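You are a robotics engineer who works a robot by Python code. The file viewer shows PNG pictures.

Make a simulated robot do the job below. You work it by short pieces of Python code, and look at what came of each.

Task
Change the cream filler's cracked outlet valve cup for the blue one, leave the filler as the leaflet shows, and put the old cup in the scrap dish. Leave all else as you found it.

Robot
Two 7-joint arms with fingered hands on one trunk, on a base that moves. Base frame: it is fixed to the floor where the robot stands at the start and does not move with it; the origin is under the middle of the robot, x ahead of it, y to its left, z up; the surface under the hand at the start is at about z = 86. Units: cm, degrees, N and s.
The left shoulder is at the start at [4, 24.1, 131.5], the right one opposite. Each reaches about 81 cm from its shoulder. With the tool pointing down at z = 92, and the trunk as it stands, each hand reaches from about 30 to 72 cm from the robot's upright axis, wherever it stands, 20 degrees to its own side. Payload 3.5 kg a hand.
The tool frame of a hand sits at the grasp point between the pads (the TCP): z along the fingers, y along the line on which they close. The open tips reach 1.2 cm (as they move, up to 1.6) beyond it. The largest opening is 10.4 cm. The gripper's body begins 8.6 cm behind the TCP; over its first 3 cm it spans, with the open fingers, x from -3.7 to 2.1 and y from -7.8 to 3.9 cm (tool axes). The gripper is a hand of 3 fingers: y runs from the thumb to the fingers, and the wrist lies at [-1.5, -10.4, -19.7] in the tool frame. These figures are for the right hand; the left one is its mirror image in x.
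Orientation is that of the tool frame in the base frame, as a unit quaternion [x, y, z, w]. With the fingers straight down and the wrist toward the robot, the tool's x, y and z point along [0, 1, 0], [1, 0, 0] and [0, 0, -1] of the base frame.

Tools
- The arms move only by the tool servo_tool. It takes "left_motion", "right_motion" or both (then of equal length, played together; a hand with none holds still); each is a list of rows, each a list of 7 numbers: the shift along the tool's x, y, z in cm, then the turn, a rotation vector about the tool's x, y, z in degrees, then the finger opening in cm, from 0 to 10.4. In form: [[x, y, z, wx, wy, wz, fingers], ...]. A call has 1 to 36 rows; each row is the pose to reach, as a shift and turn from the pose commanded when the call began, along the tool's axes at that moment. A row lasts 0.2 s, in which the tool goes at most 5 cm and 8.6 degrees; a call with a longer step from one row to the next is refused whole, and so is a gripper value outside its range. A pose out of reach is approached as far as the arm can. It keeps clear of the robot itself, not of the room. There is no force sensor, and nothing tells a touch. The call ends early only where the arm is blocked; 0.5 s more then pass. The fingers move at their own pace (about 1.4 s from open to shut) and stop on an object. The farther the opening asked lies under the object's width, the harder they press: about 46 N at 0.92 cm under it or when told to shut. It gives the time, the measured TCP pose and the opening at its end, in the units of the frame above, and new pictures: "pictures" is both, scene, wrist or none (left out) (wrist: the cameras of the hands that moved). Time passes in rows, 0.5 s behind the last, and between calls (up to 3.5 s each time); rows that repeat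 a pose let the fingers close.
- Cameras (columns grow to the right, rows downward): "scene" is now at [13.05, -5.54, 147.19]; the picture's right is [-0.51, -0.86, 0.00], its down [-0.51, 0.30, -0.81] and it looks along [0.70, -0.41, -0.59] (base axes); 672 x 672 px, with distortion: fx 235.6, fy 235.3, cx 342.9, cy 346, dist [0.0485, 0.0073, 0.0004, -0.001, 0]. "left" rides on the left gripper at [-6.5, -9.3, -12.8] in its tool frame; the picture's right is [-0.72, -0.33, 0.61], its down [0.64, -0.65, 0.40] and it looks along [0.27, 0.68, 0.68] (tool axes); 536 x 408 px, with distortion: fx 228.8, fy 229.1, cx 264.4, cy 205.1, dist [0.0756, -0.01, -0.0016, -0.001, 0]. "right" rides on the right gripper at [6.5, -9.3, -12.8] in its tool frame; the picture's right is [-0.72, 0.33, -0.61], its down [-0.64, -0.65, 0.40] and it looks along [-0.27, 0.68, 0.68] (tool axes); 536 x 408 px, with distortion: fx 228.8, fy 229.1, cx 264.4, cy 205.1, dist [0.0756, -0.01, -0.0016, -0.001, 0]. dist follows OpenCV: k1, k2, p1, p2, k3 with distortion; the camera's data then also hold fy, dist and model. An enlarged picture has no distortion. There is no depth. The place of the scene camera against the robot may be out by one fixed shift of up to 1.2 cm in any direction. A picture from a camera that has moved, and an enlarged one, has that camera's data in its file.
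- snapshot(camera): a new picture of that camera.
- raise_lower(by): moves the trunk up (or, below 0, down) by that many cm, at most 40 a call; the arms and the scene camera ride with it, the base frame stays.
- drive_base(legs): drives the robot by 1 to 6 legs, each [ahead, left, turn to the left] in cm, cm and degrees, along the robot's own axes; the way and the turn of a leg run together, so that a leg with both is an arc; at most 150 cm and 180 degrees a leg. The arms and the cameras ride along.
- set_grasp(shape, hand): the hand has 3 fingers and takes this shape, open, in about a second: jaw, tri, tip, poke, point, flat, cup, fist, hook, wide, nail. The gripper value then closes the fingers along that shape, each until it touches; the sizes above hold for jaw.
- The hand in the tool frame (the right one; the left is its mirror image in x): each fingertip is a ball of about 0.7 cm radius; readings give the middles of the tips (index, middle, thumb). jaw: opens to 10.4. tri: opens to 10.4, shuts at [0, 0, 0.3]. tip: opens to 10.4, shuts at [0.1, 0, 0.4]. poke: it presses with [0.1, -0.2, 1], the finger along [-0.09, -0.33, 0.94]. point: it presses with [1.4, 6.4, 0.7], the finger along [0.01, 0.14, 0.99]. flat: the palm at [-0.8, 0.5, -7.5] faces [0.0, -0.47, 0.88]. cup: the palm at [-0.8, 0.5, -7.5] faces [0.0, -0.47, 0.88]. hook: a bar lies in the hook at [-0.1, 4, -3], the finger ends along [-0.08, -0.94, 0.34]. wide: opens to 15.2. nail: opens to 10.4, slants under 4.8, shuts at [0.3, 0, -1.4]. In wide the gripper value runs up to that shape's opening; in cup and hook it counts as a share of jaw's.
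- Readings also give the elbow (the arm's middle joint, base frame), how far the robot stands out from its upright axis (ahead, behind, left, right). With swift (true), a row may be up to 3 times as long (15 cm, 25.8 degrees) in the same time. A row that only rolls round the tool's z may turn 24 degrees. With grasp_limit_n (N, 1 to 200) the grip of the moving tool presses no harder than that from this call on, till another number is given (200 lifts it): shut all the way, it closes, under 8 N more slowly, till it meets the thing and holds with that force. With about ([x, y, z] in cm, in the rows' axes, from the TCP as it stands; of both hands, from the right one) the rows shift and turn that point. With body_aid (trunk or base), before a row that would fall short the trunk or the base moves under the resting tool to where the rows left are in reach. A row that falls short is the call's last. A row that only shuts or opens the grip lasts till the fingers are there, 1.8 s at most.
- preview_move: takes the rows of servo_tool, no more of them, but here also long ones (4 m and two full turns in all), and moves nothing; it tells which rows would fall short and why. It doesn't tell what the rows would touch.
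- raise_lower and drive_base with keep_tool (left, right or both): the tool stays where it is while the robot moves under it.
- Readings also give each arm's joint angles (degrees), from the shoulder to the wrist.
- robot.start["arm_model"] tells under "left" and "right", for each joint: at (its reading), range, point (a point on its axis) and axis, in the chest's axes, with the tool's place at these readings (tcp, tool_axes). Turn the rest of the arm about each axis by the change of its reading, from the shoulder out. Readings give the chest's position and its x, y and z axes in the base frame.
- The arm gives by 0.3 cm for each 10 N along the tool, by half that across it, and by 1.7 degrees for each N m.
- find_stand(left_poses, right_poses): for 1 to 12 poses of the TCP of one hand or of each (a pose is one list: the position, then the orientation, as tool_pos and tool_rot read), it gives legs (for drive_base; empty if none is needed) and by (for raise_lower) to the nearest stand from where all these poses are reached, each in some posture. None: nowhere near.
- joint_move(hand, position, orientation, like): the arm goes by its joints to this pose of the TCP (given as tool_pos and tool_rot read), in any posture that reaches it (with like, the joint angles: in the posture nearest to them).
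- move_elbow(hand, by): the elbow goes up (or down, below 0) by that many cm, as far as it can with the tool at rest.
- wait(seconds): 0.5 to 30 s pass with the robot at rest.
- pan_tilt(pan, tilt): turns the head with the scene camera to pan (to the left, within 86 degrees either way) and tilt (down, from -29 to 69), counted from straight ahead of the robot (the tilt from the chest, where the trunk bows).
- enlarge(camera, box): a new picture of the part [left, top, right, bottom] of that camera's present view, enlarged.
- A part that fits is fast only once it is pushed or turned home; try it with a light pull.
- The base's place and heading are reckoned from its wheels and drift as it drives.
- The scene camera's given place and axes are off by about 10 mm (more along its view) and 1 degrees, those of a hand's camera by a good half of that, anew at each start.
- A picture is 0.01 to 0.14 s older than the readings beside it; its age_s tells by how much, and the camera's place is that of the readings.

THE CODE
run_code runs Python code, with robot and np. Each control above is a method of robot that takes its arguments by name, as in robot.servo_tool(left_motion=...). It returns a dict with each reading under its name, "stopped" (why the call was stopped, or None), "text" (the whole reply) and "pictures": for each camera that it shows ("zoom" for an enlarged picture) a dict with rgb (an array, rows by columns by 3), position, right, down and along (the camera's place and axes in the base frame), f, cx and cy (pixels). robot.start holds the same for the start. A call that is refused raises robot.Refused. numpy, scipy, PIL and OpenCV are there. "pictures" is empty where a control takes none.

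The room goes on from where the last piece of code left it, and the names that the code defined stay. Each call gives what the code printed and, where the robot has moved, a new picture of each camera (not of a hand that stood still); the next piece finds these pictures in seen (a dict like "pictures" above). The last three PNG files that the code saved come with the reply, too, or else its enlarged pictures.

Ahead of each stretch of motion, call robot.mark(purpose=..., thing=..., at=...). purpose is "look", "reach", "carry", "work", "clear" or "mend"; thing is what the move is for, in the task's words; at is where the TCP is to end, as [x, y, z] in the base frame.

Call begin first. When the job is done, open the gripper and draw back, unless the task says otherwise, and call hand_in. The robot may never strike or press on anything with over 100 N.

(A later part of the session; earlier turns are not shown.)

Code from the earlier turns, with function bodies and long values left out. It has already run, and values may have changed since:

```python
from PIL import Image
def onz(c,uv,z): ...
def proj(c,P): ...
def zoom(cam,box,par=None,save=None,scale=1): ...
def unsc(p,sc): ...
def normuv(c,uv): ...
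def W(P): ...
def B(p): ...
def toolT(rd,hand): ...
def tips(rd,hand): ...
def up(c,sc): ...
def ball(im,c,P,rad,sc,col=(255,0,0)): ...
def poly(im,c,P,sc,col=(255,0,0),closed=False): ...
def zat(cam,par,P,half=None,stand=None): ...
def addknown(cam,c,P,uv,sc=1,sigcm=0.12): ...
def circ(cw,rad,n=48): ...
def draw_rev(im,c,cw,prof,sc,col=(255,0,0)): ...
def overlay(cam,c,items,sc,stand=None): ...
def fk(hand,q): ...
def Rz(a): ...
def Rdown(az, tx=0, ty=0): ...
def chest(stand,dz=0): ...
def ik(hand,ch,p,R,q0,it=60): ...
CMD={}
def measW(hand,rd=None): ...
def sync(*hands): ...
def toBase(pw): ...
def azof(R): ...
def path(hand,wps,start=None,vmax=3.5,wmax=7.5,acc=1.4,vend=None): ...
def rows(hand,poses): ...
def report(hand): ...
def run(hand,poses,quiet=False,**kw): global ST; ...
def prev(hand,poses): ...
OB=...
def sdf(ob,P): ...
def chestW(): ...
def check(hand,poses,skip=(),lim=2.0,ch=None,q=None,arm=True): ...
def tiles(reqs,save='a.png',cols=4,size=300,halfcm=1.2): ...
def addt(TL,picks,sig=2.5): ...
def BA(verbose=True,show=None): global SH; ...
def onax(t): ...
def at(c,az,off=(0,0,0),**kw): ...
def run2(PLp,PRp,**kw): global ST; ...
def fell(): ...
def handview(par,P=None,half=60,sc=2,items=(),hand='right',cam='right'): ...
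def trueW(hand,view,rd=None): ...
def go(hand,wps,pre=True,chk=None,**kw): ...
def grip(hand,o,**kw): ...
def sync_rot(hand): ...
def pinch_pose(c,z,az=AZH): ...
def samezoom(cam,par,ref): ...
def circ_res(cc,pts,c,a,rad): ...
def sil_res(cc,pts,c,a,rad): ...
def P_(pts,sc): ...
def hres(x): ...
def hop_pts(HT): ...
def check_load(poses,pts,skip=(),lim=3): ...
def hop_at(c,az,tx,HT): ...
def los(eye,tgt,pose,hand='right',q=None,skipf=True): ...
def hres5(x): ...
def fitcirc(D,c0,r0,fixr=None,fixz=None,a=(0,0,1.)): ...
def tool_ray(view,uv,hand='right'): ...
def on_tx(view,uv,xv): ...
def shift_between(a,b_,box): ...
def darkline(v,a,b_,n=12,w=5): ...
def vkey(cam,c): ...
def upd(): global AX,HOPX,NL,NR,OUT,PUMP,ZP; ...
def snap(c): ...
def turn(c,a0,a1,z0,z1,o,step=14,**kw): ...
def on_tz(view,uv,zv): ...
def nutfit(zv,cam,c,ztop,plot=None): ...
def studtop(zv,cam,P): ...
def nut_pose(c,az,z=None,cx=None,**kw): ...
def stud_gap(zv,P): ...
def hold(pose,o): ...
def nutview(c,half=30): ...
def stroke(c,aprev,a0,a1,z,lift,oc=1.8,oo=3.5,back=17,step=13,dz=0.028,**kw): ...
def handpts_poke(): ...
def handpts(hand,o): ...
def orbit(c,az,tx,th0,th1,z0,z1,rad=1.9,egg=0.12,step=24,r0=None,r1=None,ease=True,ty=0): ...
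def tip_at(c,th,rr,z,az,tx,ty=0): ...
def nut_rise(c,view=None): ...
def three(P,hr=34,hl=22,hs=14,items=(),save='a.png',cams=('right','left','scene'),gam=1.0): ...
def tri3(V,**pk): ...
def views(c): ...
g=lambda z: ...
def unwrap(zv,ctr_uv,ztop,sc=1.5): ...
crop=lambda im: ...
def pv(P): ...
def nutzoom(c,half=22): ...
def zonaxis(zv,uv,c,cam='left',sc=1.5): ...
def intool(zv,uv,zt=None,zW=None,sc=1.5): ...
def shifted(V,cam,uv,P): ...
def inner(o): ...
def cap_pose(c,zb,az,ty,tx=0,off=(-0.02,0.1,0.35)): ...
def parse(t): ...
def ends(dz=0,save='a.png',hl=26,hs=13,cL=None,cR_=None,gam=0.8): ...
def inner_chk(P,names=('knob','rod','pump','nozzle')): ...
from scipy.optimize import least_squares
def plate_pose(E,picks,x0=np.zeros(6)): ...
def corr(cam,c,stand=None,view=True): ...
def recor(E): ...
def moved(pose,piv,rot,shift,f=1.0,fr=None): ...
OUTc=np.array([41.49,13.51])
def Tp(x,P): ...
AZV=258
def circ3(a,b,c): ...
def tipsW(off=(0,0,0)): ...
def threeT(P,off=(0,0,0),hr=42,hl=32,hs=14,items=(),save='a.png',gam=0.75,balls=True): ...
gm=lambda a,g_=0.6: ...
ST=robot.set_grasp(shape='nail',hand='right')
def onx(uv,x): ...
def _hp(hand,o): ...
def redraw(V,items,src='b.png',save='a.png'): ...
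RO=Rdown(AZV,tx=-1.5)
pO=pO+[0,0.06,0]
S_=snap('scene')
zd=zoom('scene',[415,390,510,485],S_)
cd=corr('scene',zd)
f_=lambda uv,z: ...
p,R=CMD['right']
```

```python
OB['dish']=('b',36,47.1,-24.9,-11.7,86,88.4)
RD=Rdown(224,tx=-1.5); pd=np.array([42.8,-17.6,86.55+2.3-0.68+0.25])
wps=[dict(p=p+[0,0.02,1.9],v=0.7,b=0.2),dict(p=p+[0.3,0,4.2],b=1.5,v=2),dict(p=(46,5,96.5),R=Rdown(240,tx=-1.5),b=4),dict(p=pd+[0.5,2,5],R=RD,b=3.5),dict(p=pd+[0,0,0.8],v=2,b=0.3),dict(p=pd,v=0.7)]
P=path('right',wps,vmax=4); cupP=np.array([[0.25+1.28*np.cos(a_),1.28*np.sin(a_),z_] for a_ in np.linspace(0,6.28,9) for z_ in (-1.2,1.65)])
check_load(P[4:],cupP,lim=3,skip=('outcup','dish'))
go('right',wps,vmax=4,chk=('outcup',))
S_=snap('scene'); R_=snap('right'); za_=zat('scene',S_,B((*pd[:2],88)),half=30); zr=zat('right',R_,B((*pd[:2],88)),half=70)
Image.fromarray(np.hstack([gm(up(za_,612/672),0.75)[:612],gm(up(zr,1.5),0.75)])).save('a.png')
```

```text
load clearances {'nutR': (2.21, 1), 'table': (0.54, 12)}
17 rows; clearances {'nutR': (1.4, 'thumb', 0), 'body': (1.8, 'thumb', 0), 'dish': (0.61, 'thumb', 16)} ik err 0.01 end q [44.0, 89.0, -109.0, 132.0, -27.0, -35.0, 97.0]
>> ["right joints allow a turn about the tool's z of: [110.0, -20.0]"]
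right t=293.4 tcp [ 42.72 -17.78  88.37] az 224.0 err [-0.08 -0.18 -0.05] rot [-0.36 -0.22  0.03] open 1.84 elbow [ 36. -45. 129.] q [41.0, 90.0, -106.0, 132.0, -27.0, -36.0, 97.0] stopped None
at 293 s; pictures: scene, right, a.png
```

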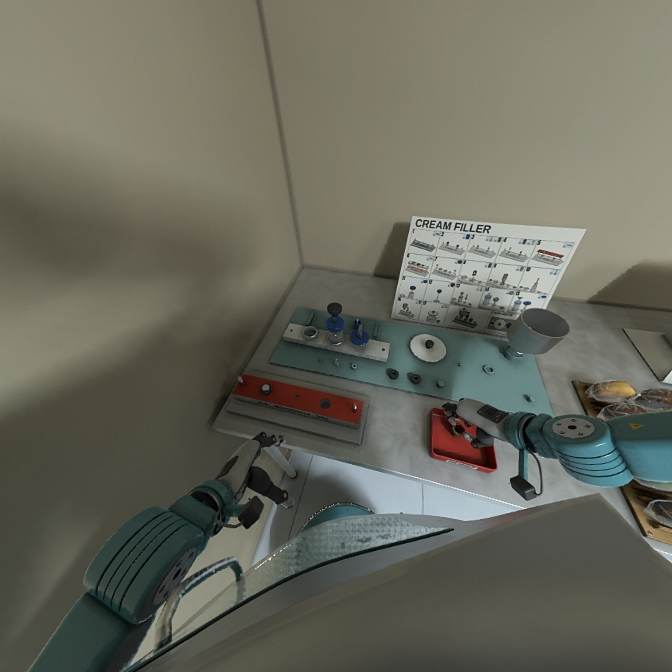

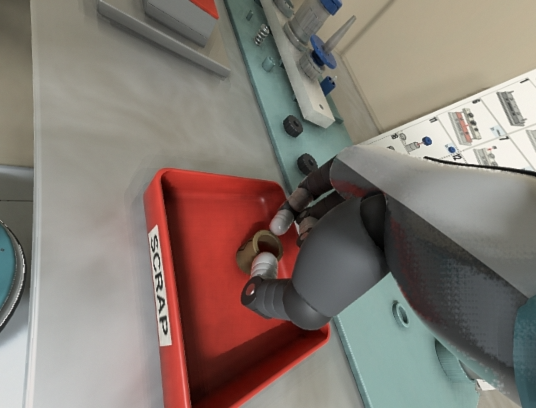

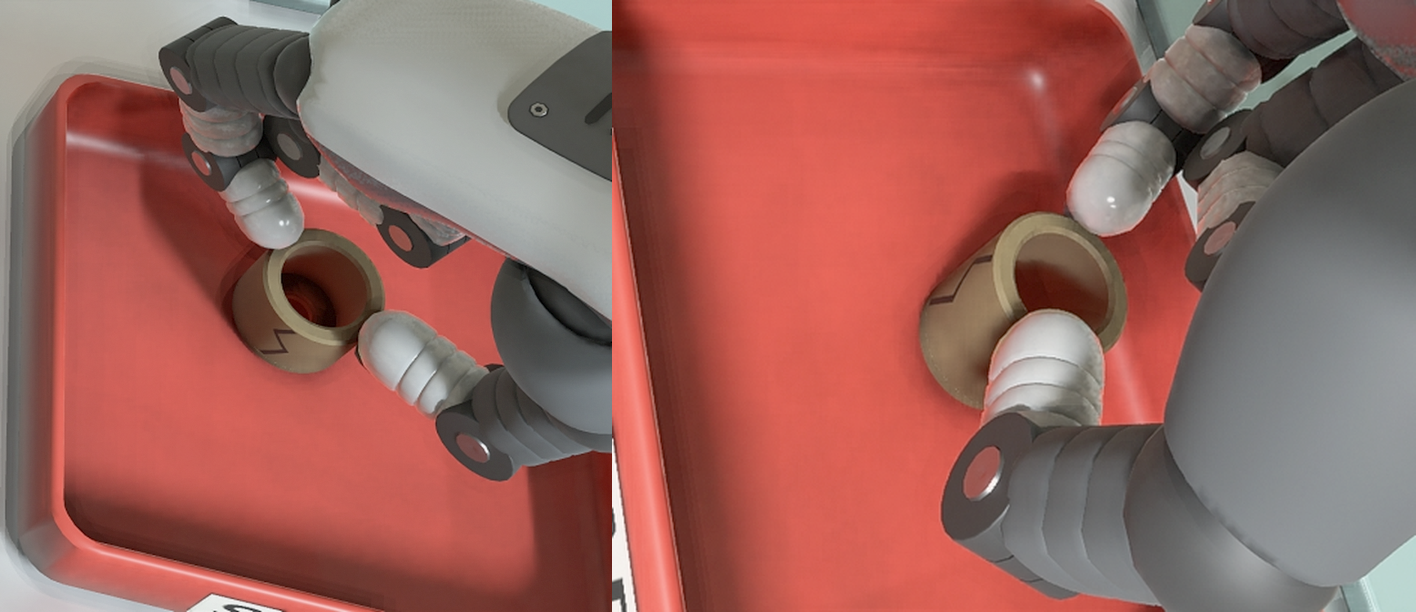

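```python
Vb=three(np.array([*OUTc,90.8]),hl=19,hs=13,cams=('left','scene'),gam=0.75,save='a.png')
p,R=CMD['right']
robot.mark(purpose='clear',thing='cracked outlet valve cup',at=toBase(p+[0,0,3]))
run('right',[(p+[0,0,-0.1],R,1.4),(p+[0,0,-0.1],R,3.5)],quiet=True)
cB=np.array([70.58,10.72]); pB=np.array([cB[0]+0.12,cB[1]-0.03,88.15])
robot.mark(purpose='reach',thing='blue valve cup',at=toBase(pB))
wps=[dict(p=p+[0,0,3],b=2,v=2),dict(p=(56,-9,96),R=Rdown(236,tx=-1.5),b=6),dict(p=(69,3,96.5),R=Rdown(254,tx=-1.5),b=4),dict(p=pB+[0,0,4.2],R=RO,b=1.8),dict(p=pB,v=1.3)]
OB['cupB']=('c',*cB,1.28,86,89.75); OB['railF']=('b',68,74.3,4.1,5.0,86,87.8); OB.pop('outcup')
go('right',wps,vmax=4.4,chk=())
V=threeT(np.array([*cB,89.3]),hr=50,hl=20,hs=13,balls=False,save='b.png',gam=0.65)
```

```text
>> ["right joints allow a turn about the tool's z of: [110.0, -20.0]"]
17 rows; clearances {'dish': (1.26, 'thumb', 0), 'cupB': (0.33, 'fing', 16), 'railF': (0.99, 'thumb', 16), 'mat': (1.81, 'thumb', 16)} ik err 0.02 end q [65.0, 21.0, -77.0, 30.0, 110.0, -44.0, -62.0]
>> ["right joints allow a turn about the tool's z of: [10.0, 0.0]"]
right t=298.5 tcp [70.61 10.7  88.13] az 257.8 err [-0.09  0.01 -0.02] rot [ 0.1  -0.32 -0.23] open 3.54 elbow [ 48. -15. 119.] q [65.0, 22.0, -78.0, 33.0, 110.0, -43.0, -60.0] stopped None
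at 299 s; pictures: scene, right, a.png, b.png
```

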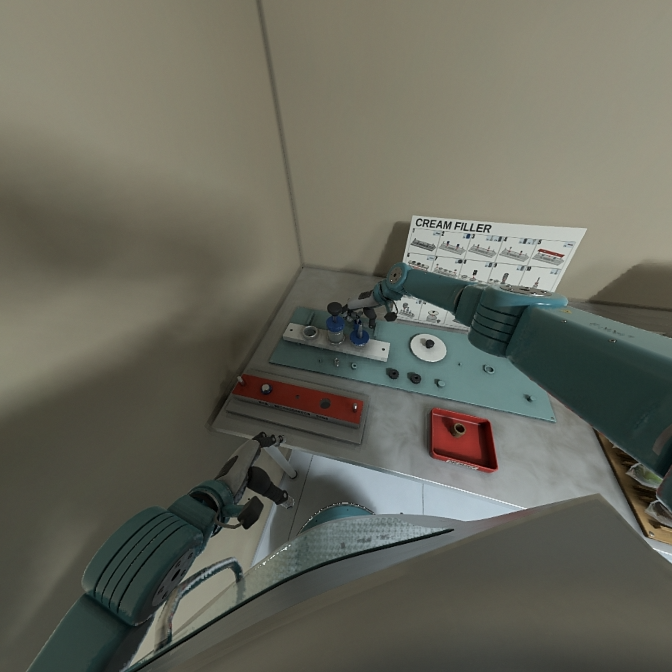

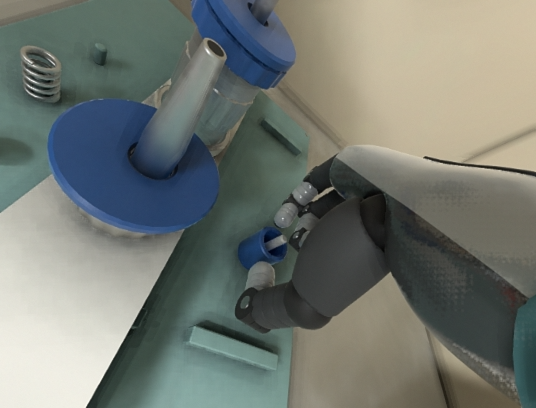

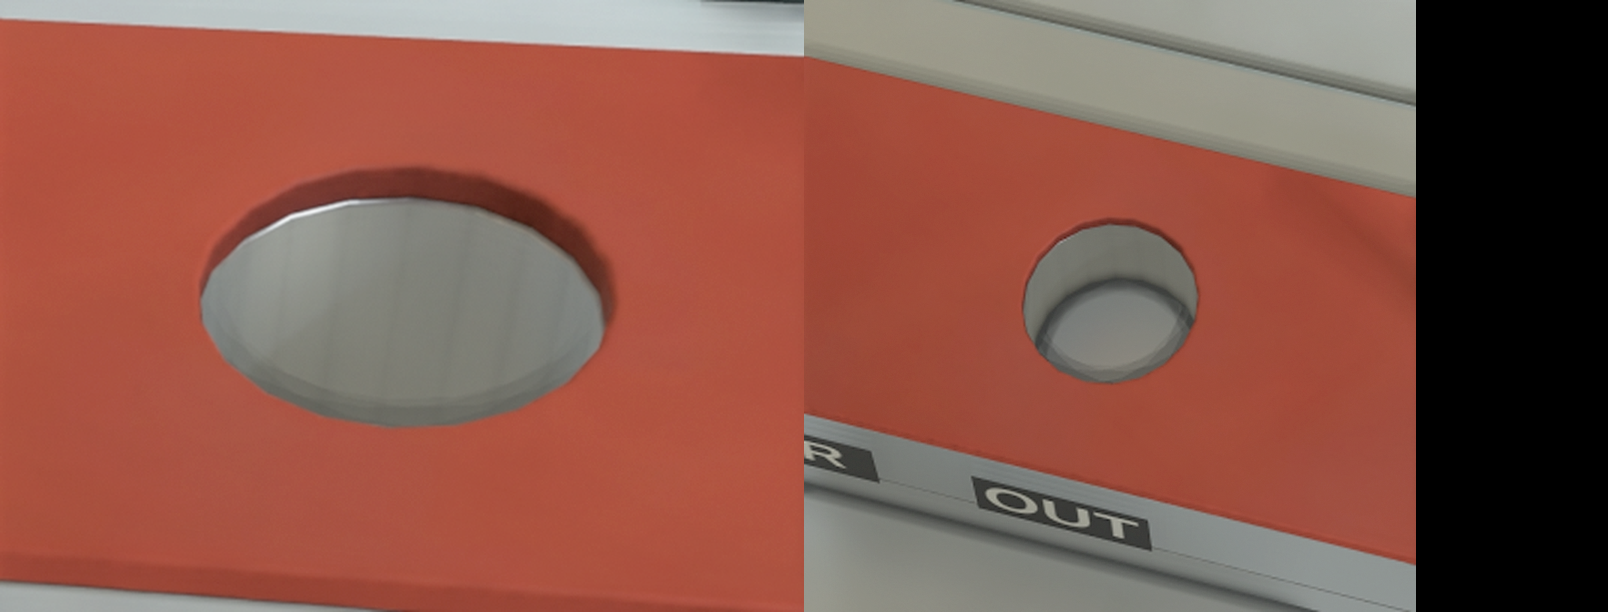

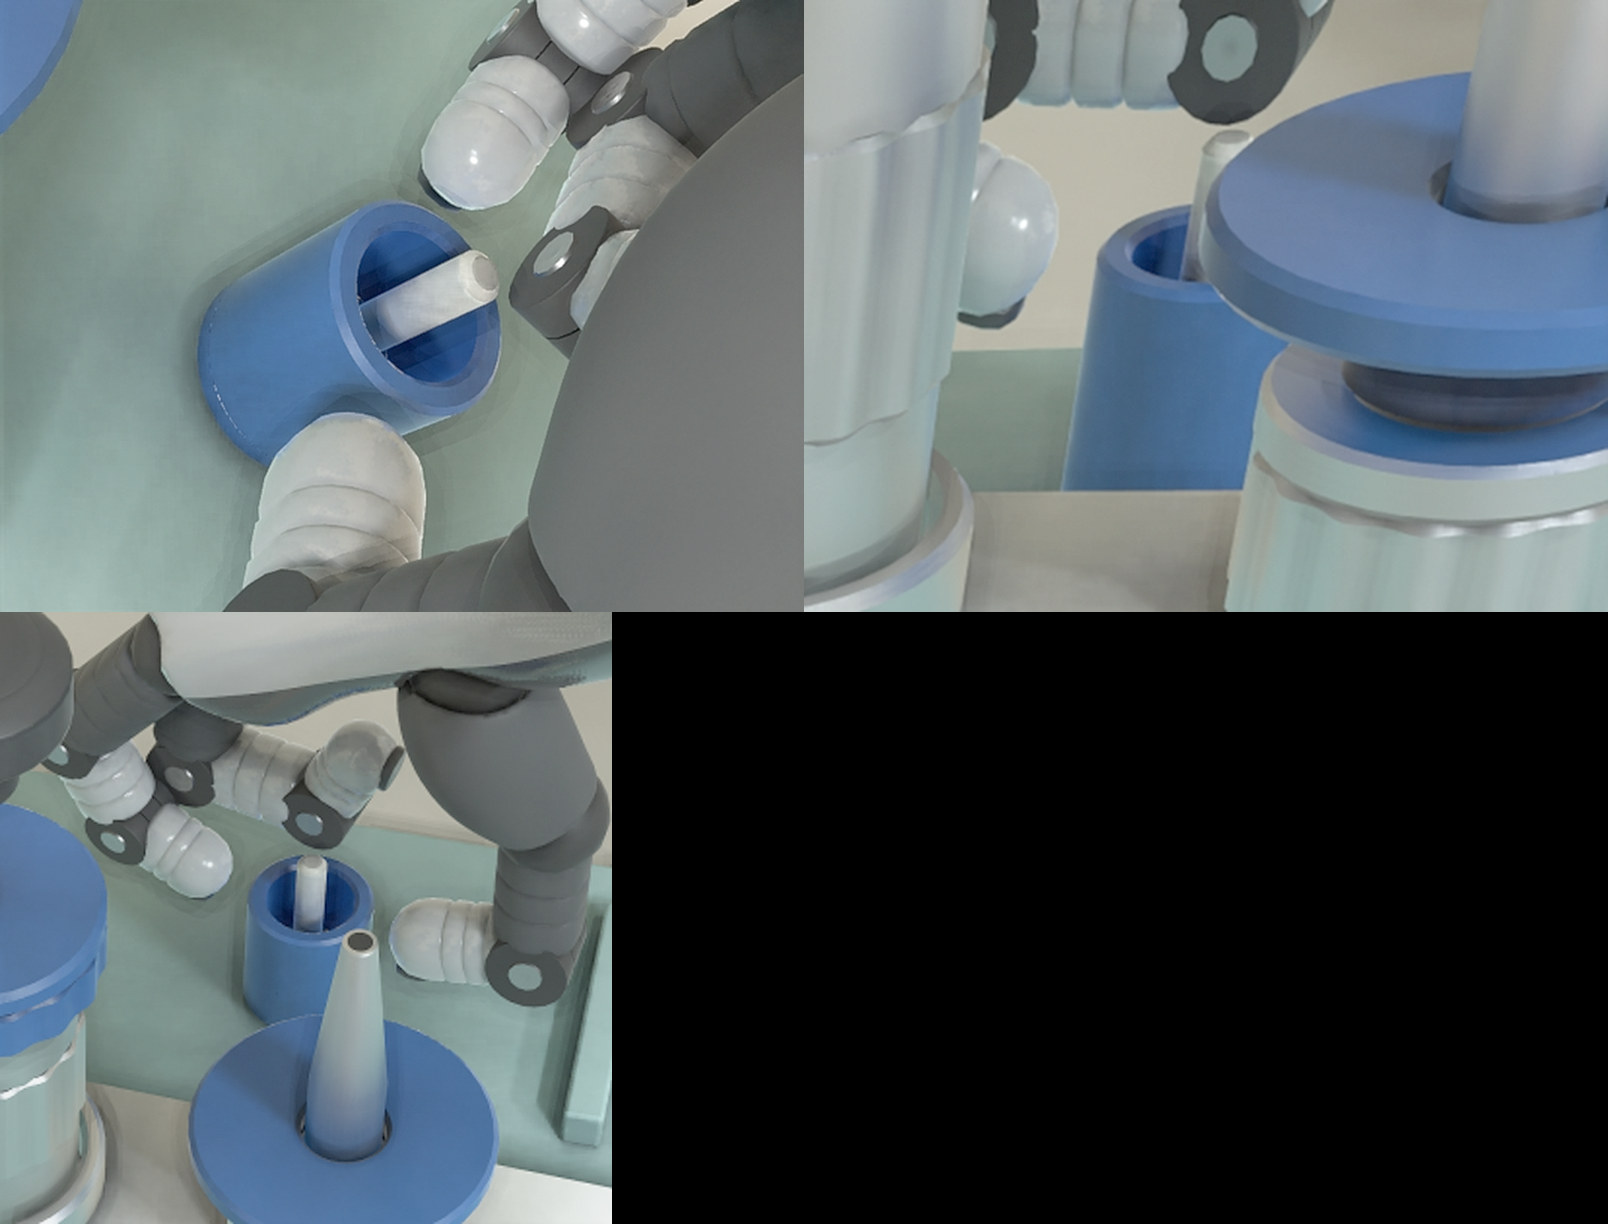

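```python
bore=tri3(Vb,left=(408,298),scene=(1111,300))
cc,ff,_=Vb['left']; print('gasket hole dia',np.linalg.norm(onz(cc,ff((199,292)),B(bore)[2])-onz(cc,ff((617,304)),B(bore)[2])))
print('cup in tool',intool(V['right'][2],(423,304),zW=89.74),ST['right_fingertips'])
pm,Rm=measW('right'); print((np.array([*cB,89.74])-pm)@Rm)
pi_=tri3(V,left=(1058,222),scene=(232,868)); cc,ff,_=V['scene']; pt=W(onz(cc,ff((391,932)),B(pi_)[2]+0.1)); print(pt,(pi_+pt)/2,cB)
```

```text
tri [41.47 13.45 90.91] [0.01, 0.01]
gasket hole dia 2.731246909033902
cup in tool [ 0.07 -0.04 -1.61] [[0.21, 2.51, -1.4], [-0.89, -0.4, -4.83], [0.17, -2.59, -1.52]]
[ 0.03  0.06 -1.61]
tri [70.89 12.41 89.96] [0.01, 0.01]
[69.72  8.96 90.06] [70.3  10.68 90.01] [70.58 10.72]
at 299 s; pictures: none, as the robot has not moved
```

```python
p,R=CMD['right']; pB=p+[0.13,0,-0.25]
run('right',[(pB,R,3.1),(pB,R,1.4)],grasp_limit_n=10,quiet=True); print(ST['right_fingertips'],ST['right_opening'])
robot.mark(purpose='carry',thing='blue valve cup',at=toBase((41.7,13.45,90.4)))
run('right',[(pB+[0,0,dz],R,1.4) for dz in (0.2,0.7,1.4)])
V=threeT(np.array([*cB,90]),hr=50,hl=20,hs=13,balls=False,save='b.png',gam=0.65)
```

```text
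>> ["right joints allow a turn about the tool's z of: [0.0, 0.0]"]
[[0.28, 1.62, -1.42], [-0.89, -0.36, -5.23], [0.26, -1.89, -1.49]] 2.03
>> ["right joints allow a turn about the tool's z of: [10.0, 0.0]"]
right t=300.9 tcp [70.84 10.68 89.51] az 257.8 err [ 0.01 -0.01  0.21] rot [-0.14 -0.23 -0.23] open 1.92 elbow [ 48. -16. 119.] q [66.0, 24.0, -79.0, 36.0, 109.0, -43.0, -57.0] stopped None
at 301 s; pictures: scene, right, b.png
```

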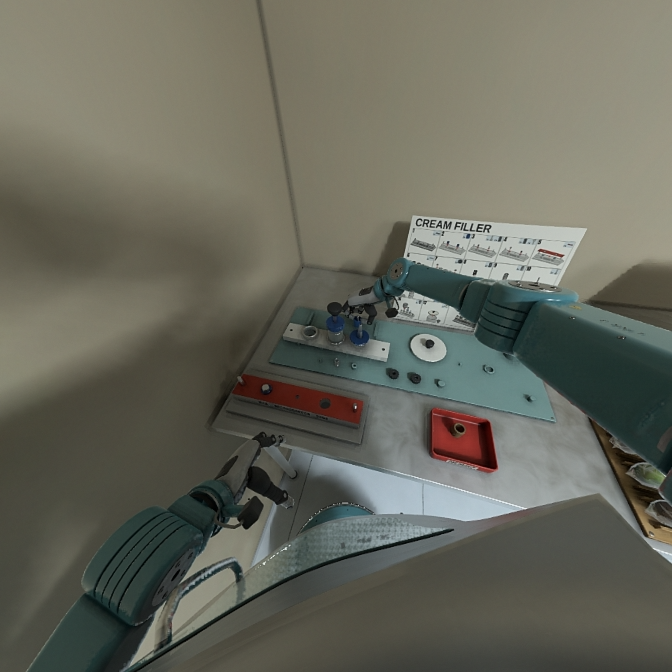

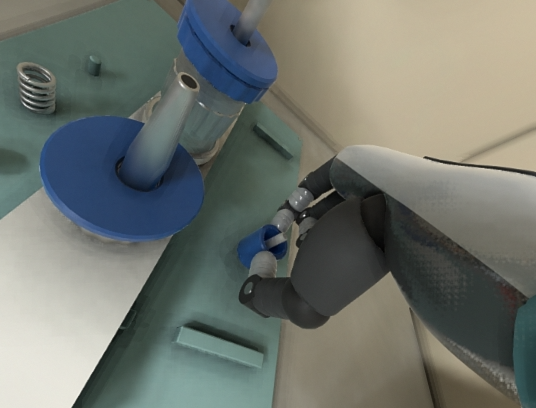

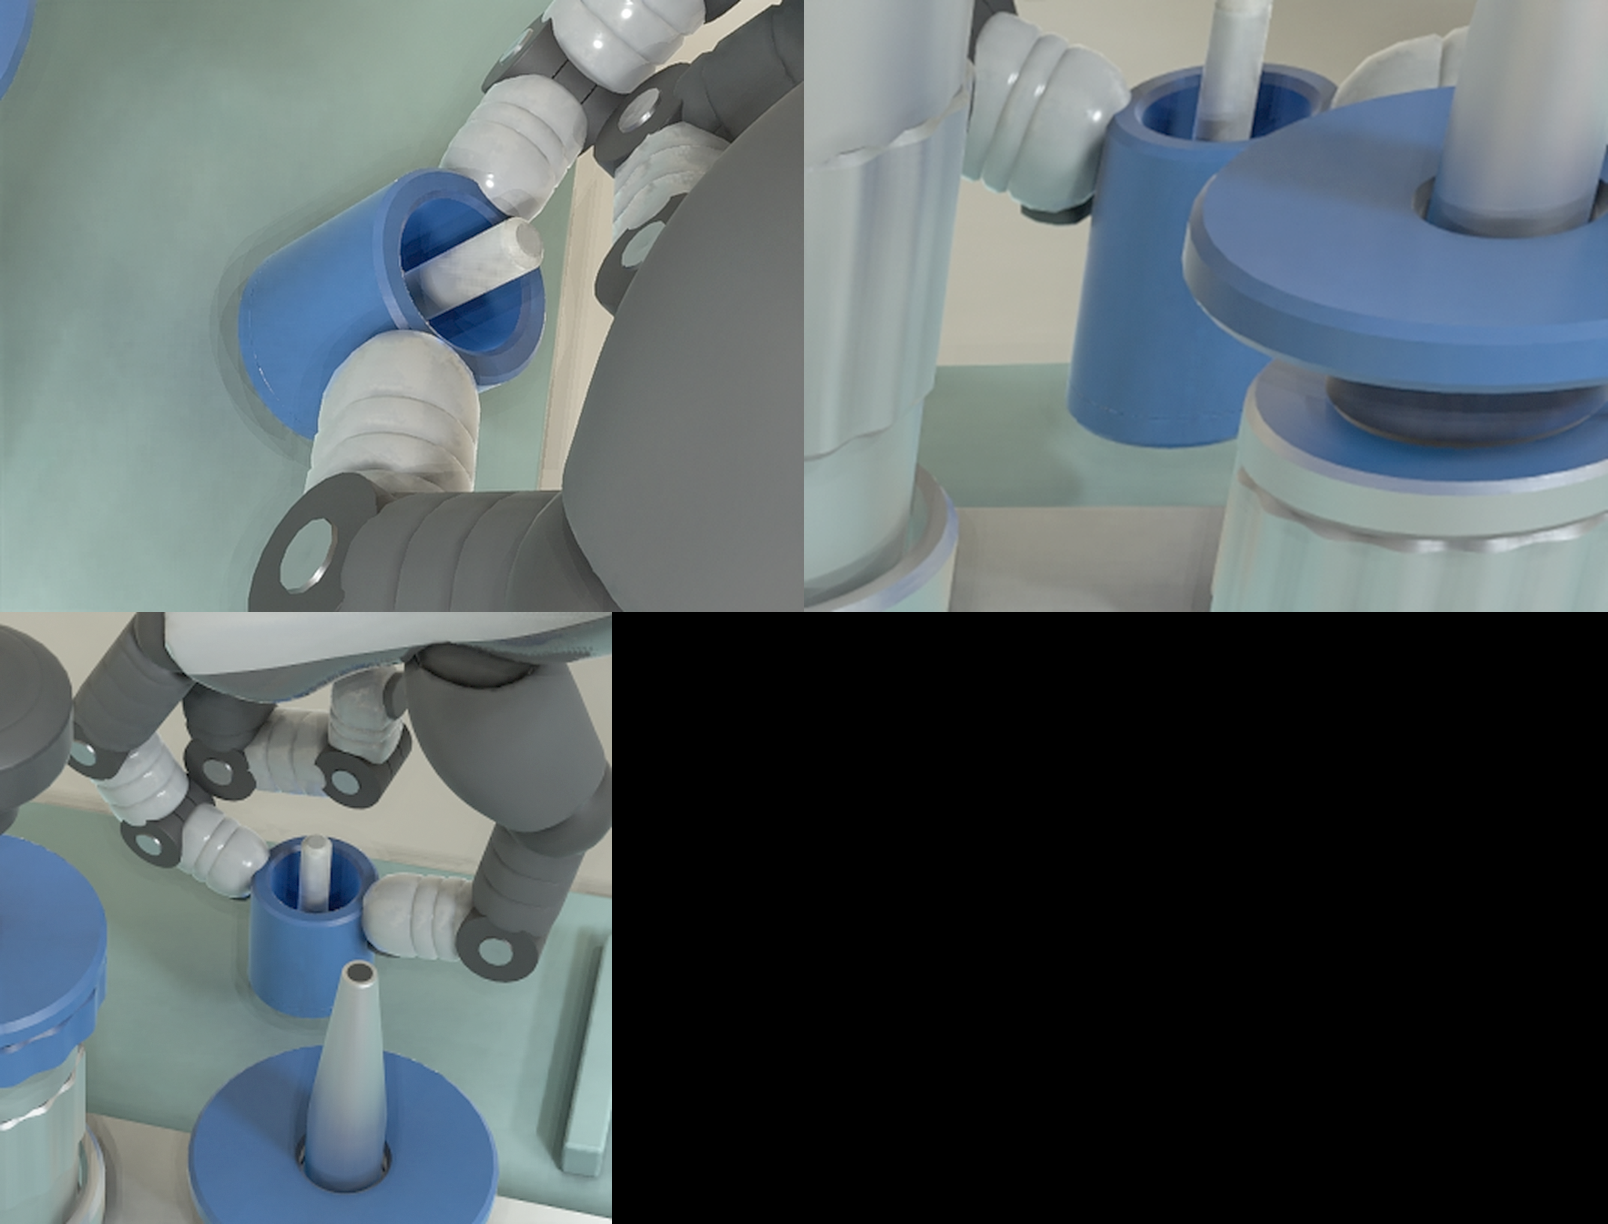

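```python
rb=tri3(V,left=(1225,102),scene=(314,874)); pm,Rm=measW('right'); offC=rb-pm; print(offC)
p,R=CMD['right']; ph=np.array([bore[0],bore[1],91.55+2.8])-offC; OB.pop('cupB')
wps=[dict(p=p+[0,0,2],b=1),dict(p=(70.3,9,98.5),b=3),dict(p=(65,6.8,101),b=3),dict(p=(55,7.5,101),b=5),dict(p=ph+[1,0,3],b=2.5),dict(p=ph,v=1.3)]
P=path('right',wps,vmax=3.5); cupP=np.array([[0.2+1.28*np.cos(a_),1.28*np.sin(a_),z_] for a_ in np.linspace(0,6.28,9) for z_ in (-1.9,1.0)]); check_load(P[1:],cupP,lim=3)
go('right',wps,vmax=3.5,acc=1.1,chk=())
V=threeT(np.array([*bore[:2],92.6]),hr=52,hl=36,hs=16,balls=False,save='b.png',gam=0.7)
```

```text
tri [70.72 10.73 91.18] [0.02, 0.02]
[-0.12  0.05  1.67]
load clearances {'nozzle': (2.01, 4), 'body': (0.68, 14)}
17 rows; clearances {'nutR': (1.68, 'thumb', 16)} ik err 0.01 end q [62.0, 40.0, -95.0, 118.0, 31.0, -49.0, 44.0]
>> ["right joints allow a turn about the tool's z of: [80.0, -30.0]"]
right t=304.6 tcp [41.44 13.34 92.44] az 258.2 err [-0.15 -0.07 -0.24] rot [-0.05  0.    0.25] open 1.92 elbow [ 48. -24. 118.] q [62.0, 40.0, -95.0, 118.0, 31.0, -49.0, 44.0] stopped None
at 305 s; pictures: scene, right, b.png
```

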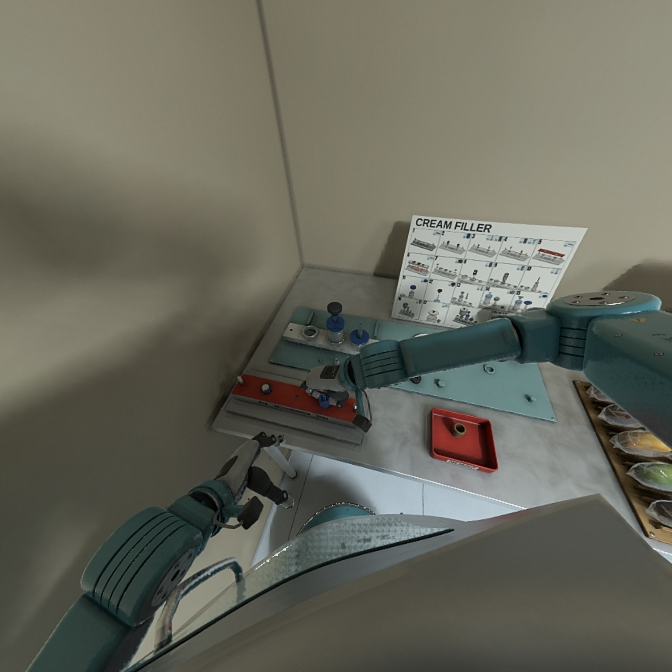

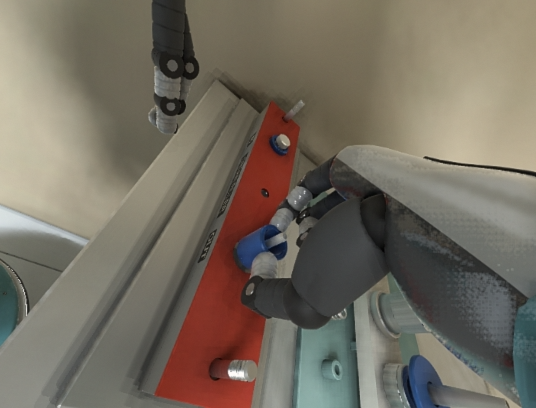

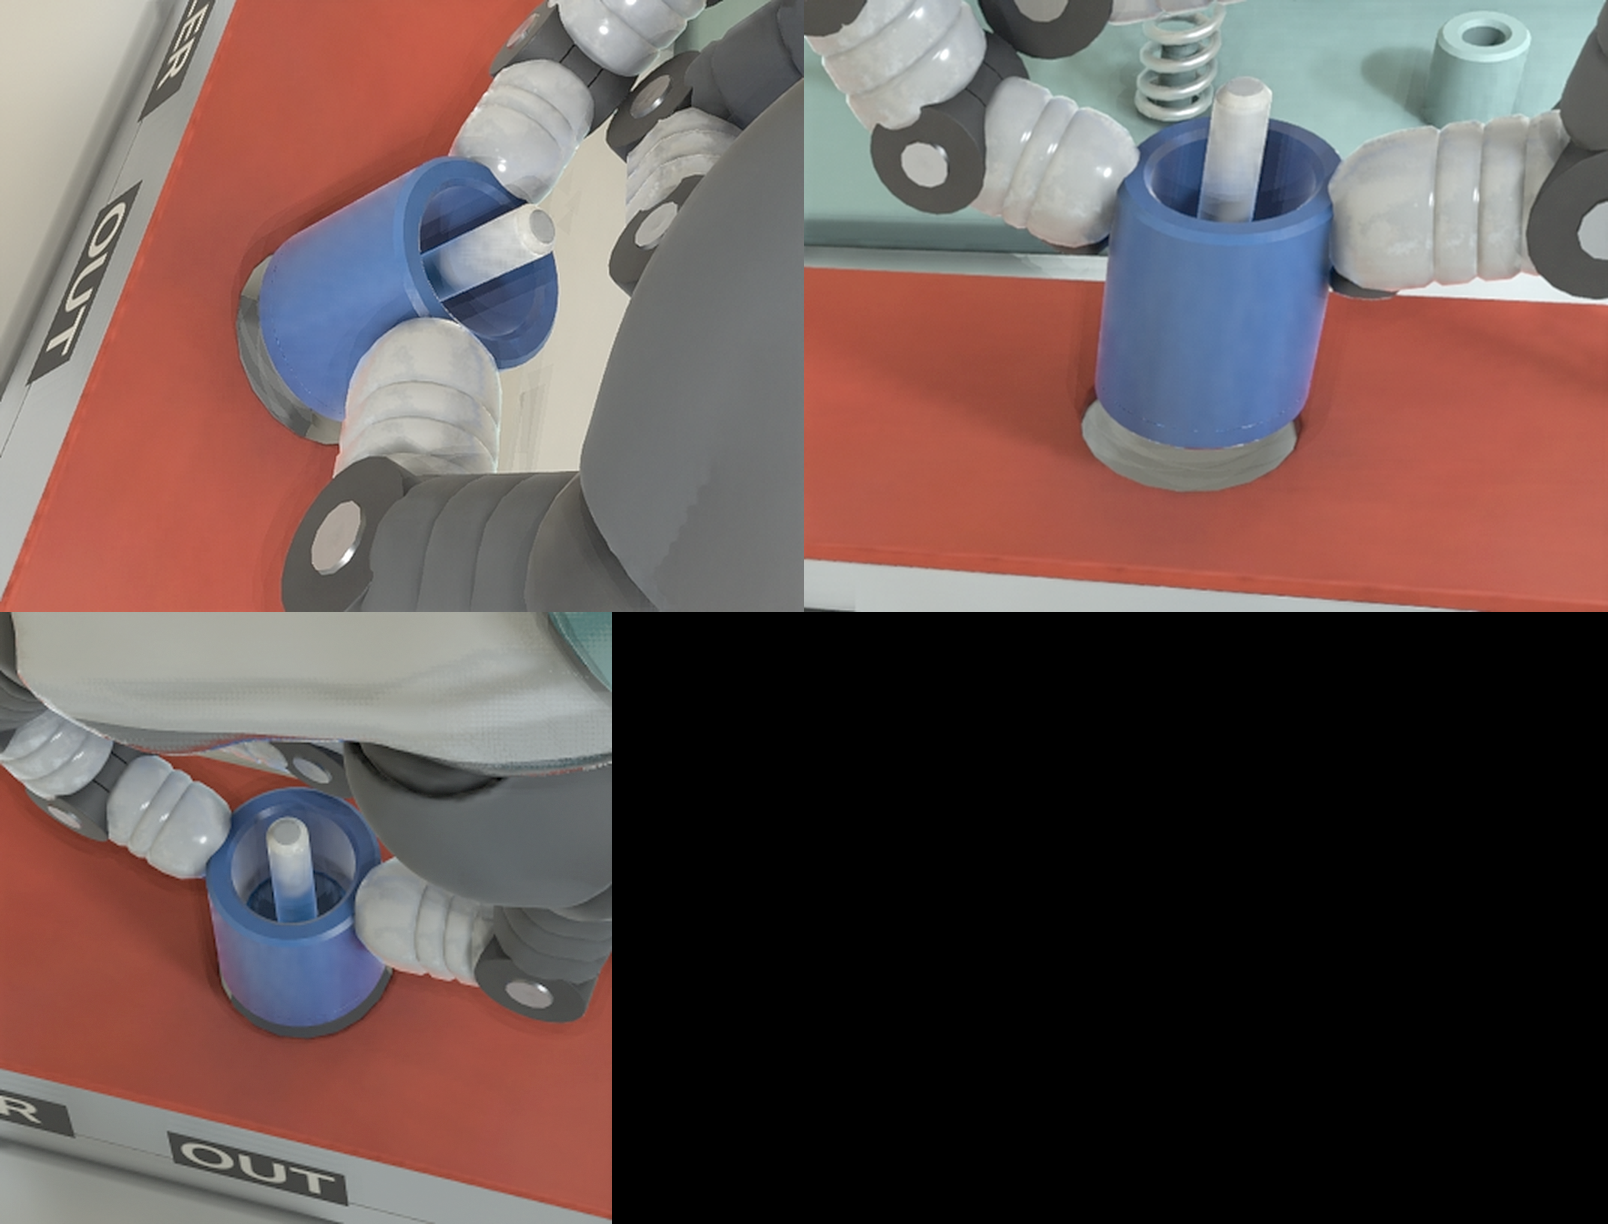

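```python
rb=tri3(V,left=(1233,171),scene=(294,861))
from scipy.spatial import ConvexHull
def cupfit(V,rim,pts,L=2.8,r=1.28,prof=None):
    prof=prof or [(r,0.08),(r,L-0.25),(r-0.13,L)]
    t=np.linspace(0,2*np.pi,120); 
    def model(x):
        ax=np.array([x[0],x[1],-L]); ax/=np.linalg.norm(ax); e1=np.cross(ax,[0,1,0]); e1/=np.linalg.norm(e1); e2=np.cross(ax,e1)
        return np.vstack([rim+ax*(h*(1+x[2]))+rr*(np.outer(np.cos(t),e1)+np.outer(np.sin(t),e2)) for rr,h in prof])
    def res(x):
        M=model(x); out=[]
        for c,uv in pts.items():
            h=ConvexHull(proj(V[c][0],B(M))).equations; q=V[c][1](uv); out+=list((q@h[:,:2].T+h[:,2]).max(1))
        return np.r_[out,x[2]*20]
    s=least_squares(res,np.zeros(3),diff_step=None,x_scale=0.1); print('bottom',rim+[s.x[0],s.x[1],-L*(1+s.x[2])],'lean',s.x,'res',s.fun.round(1)); return rim+[s.x[0],s.x[1],-L*(1+s.x[2])]
cb=cupfit(V,rb,dict(left=[(1096,380),(1102,300),(1310,392),(1324,310),(1200,448),(1150,440),(1250,442)],scene=[(218,950),(212,900),(305,1026),(260,1016),(350,1012)]))
print(bore)
```

```text
tri [41.45 13.44 94.34] [0.0, 0.0]
bottom [41.24 13.4  91.52] lean [-0.21 -0.04  0.01] res [ 0.8  1.4  0.2 -1.4 -0.7 -0.  -0.2 -0.6 -1.9  0.7 -0.5  1.   0.1]
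[41.47 13.45 90.91]
at 305 s; pictures: none, as the robot has not moved
```

```python
stp=tri3(V,left=(1245,89),scene=(287,832)); V2=shifted(V,'right',(537,226),stp); print(proj(V2['right'][0],B(rb))*1.5, proj(V2['right'][0],B(bore))*1.5)
cb=cupfit(V2,rb,dict(left=[(1096,380),(1102,300),(1310,392),(1324,310),(1200,448),(1150,440),(1250,442)],scene=[(218,950),(212,900),(305,1026),(260,1016),(350,1012)],right=[(259,310),(272,362),(303,401),(335,417),(285,243),(350,204),(266,270)]))
redraw(V2,[(rb[:2],[(1.2,rb[2])]),(cb[:2],[(1.28,cb[2]+0.25),(1.15,cb[2])]),(bore[:2],[(1.365,bore[2])])])
```

```text
tri [41.43 13.47 95.31] [0.02, 0.02]
shift right [ 0.09 -0.14  0.04]
[481.97 256.08] [316.89 337.54]
bottom [41.29 13.39 91.5 ] lean [-0.16 -0.05  0.02] res [ 1.2  1.6  0.1 -1.4 -1.2 -0.4 -0.6  0.9 -1.4  1.9  1.3  1.6 -0.8 -0.5  0.7  0.9 -2.6 -1.7 -0.4  0.3]
at 305 s; pictures: a.png
```

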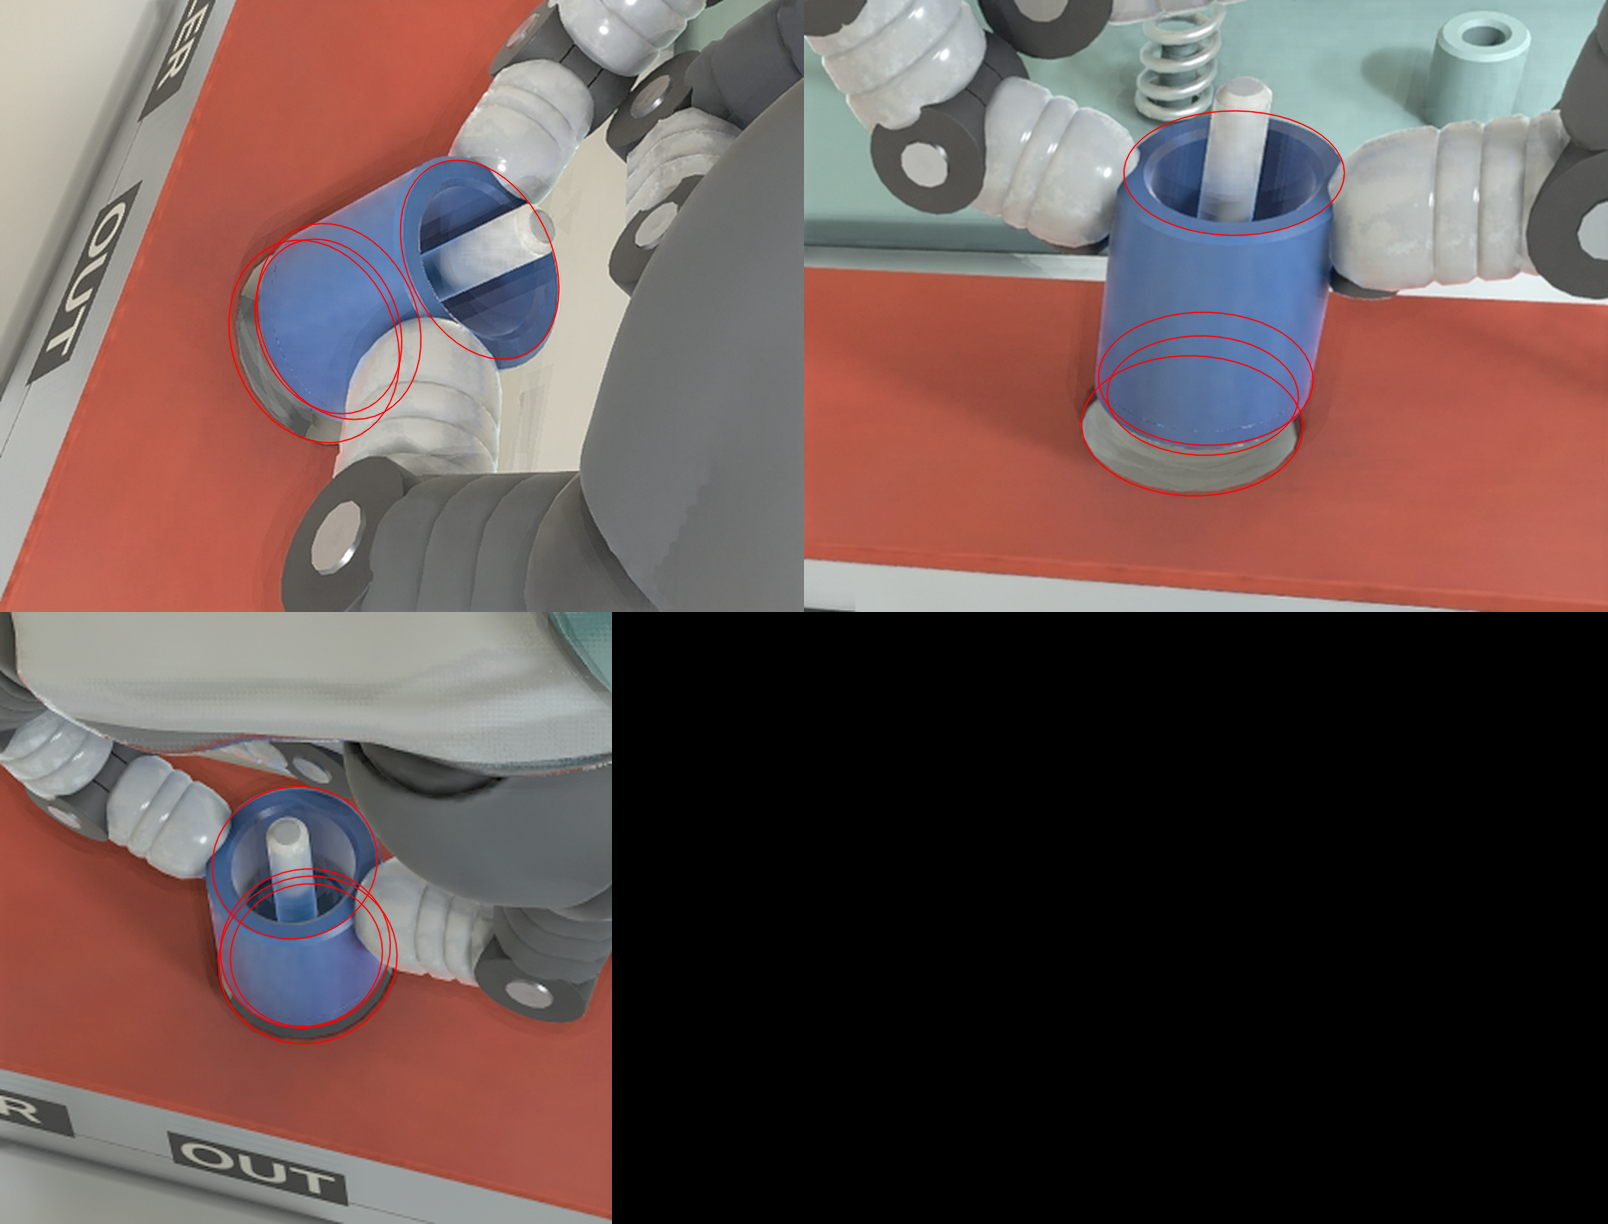

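```python
c0=CMD['right']; P=[]
for f in (0.5,1.0):
    p_,R_=moved(c0,rb,[0.9,-3.4,0],[0.0,0,-0.38],f); P.append((p_,R_,1.4))
run('right',P)
V=threeT(np.array([*bore[:2],92.6]),hr=52,hl=36,hs=16,balls=False,save='b.png',gam=0.7)
```

```text
>> ["right joints allow a turn about the tool's z of: [80.0, -40.0]"]
right t=305.4 tcp [41.65 13.29 92.15] az 258.3 err [-0.04 -0.14 -0.16] rot [-0.22 -0.21  0.19] open 1.92 elbow [ 48. -24. 118.] q [60.0, 40.0, -95.0, 119.0, 25.0, -51.0, 45.0] stopped None
at 305 s; pictures: scene, right, b.png
```

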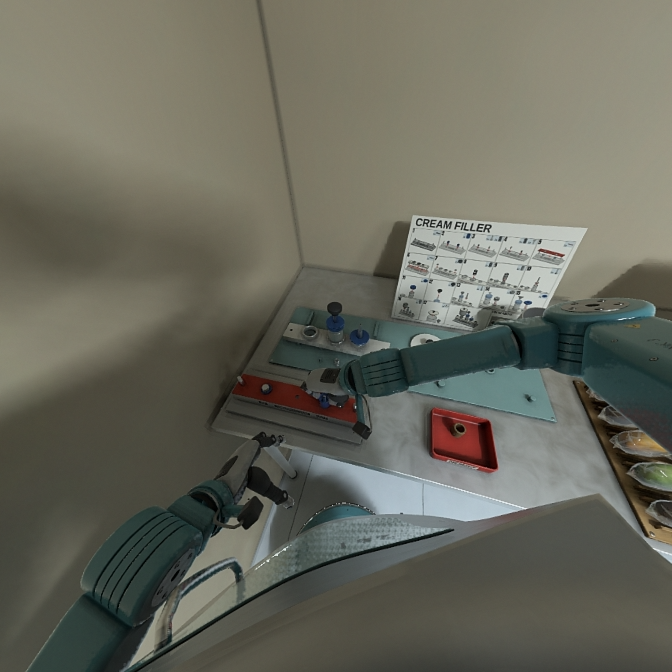

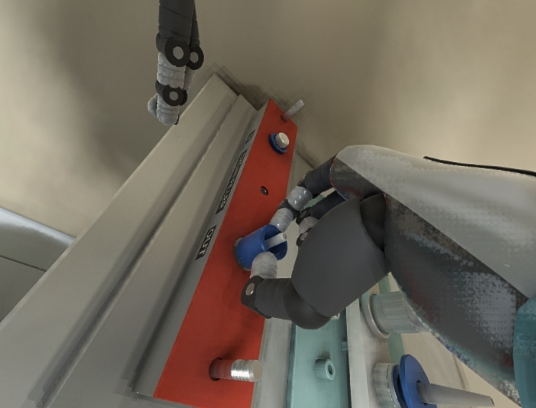

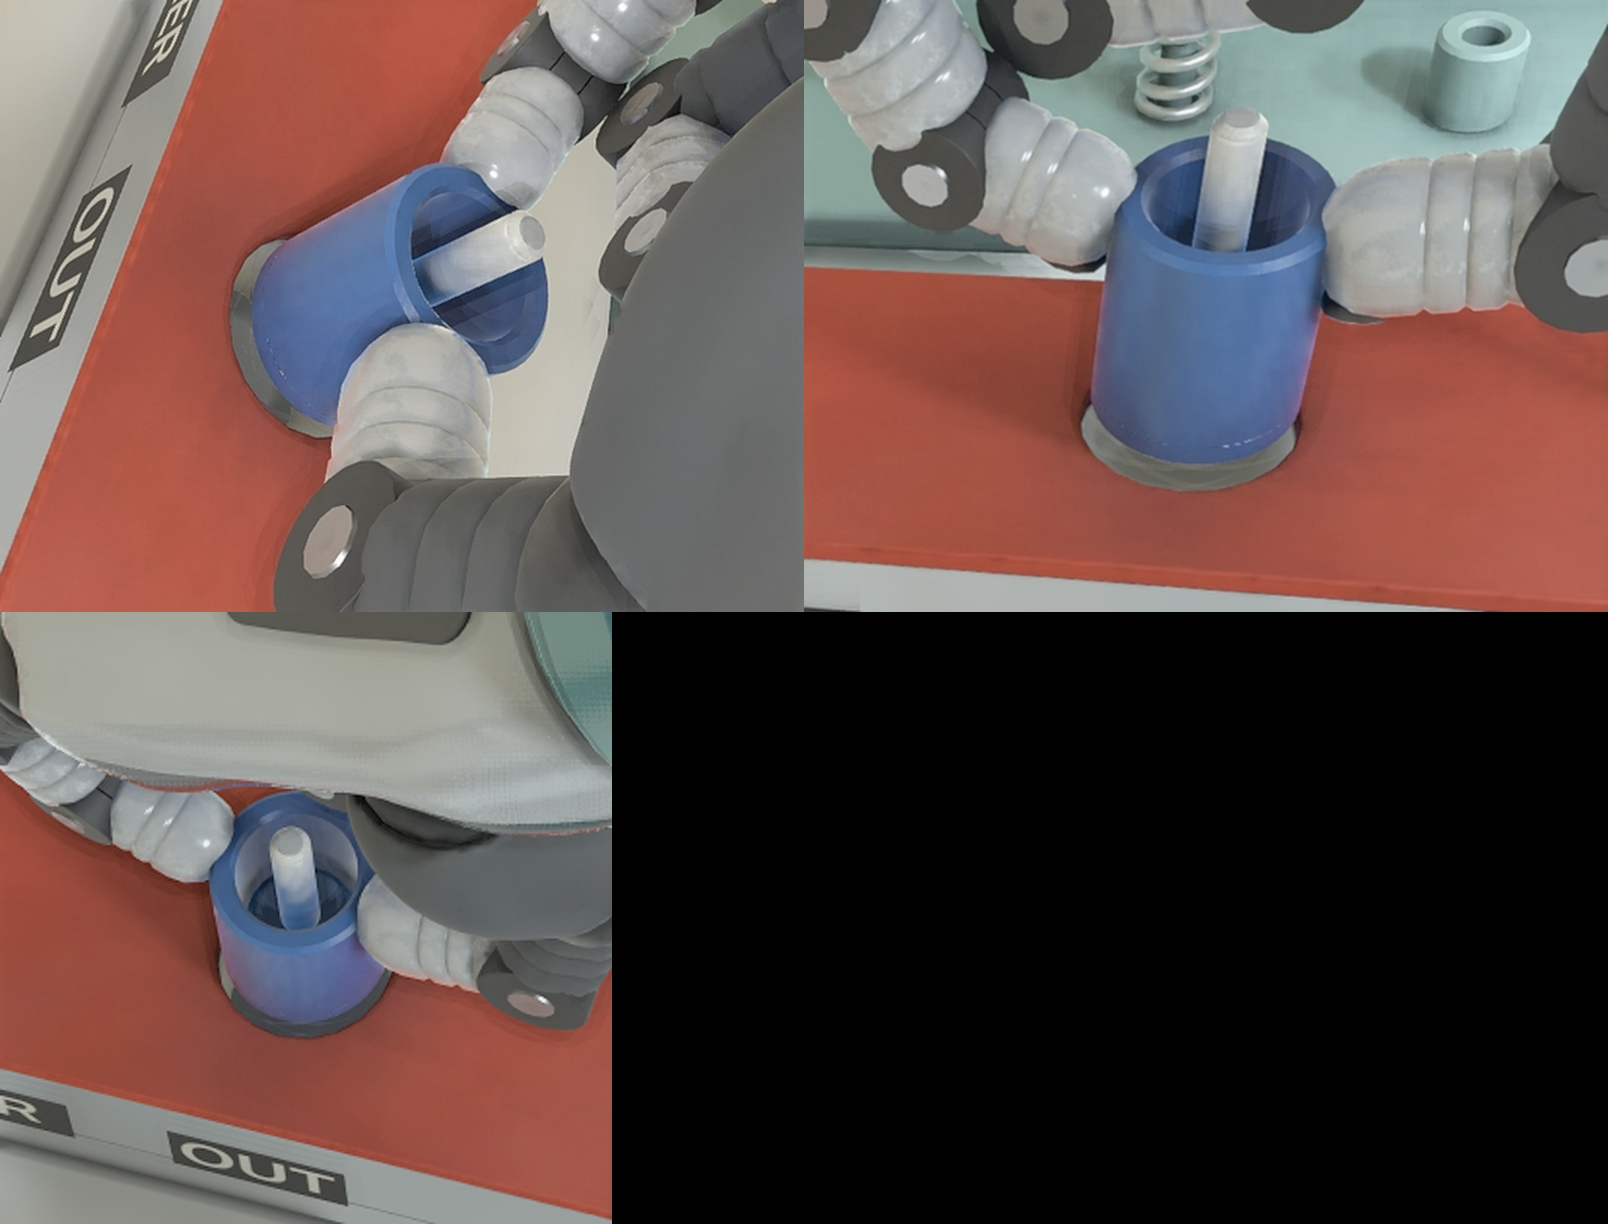

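```python
rb=tri3(V,left=(1227,197),scene=(297,869)); stp=tri3(V,left=(1241,120),scene=(290,843)); V2=shifted(V,'right',(530,233),stp)
cb=cupfit(V2,rb,dict(left=[(1092,390),(1099,300),(1304,402),(1320,320),(1195,464),(1145,455),(1245,458)],scene=[(221,950),(215,900),(305,1024),(260,1012),(350,1010)],right=[(252,315),(265,368),(298,407),(330,421),(280,247),(350,205),(259,275)]))
```

```text
tri [41.5  13.44 93.99] [0.01, 0.01]
tri [41.44 13.45 94.95] [0.01, 0.01]
shift right [ 0.07 -0.16  0.02]
bottom [41.51 13.43 91.17] lean [ 0.01 -0.01  0.01] res [ 0.8  2.1  0.8 -0.1 -0.7 -0.   0.7  1.2 -2.7  1.8  1.1  0.5 -1.  -0.4  0.3 -0.4 -3.  -1.3 -0.5  0.1]
at 305 s; pictures: none, as the robot has not moved
```

```python
p,R=CMD['right']; p=p+[-0.01,0.02,0]
run('right',[(p+[0,0,dz],R,1.4) for dz in (-0.2,-0.45,-0.75,-1.1,-1.45,-1.7)])
V=threeT(np.array([*bore[:2],92.0]),hr=52,hl=32,hs=16,balls=False,save='b.png',gam=0.7)
```

```text
>> ["right joints allow a turn about the tool's z of: [100.0, -30.0]"]
right t=306.9 tcp [41.65 13.44 90.57] az 258.3 err [-0.03 -0.01 -0.04] rot [-0.22 -0.21  0.19] open 1.92 elbow [ 47. -24. 117.] q [59.0, 39.0, -96.0, 116.0, 22.0, -49.0, 46.0] stopped None
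at 307 s; pictures: scene, right, b.png
```

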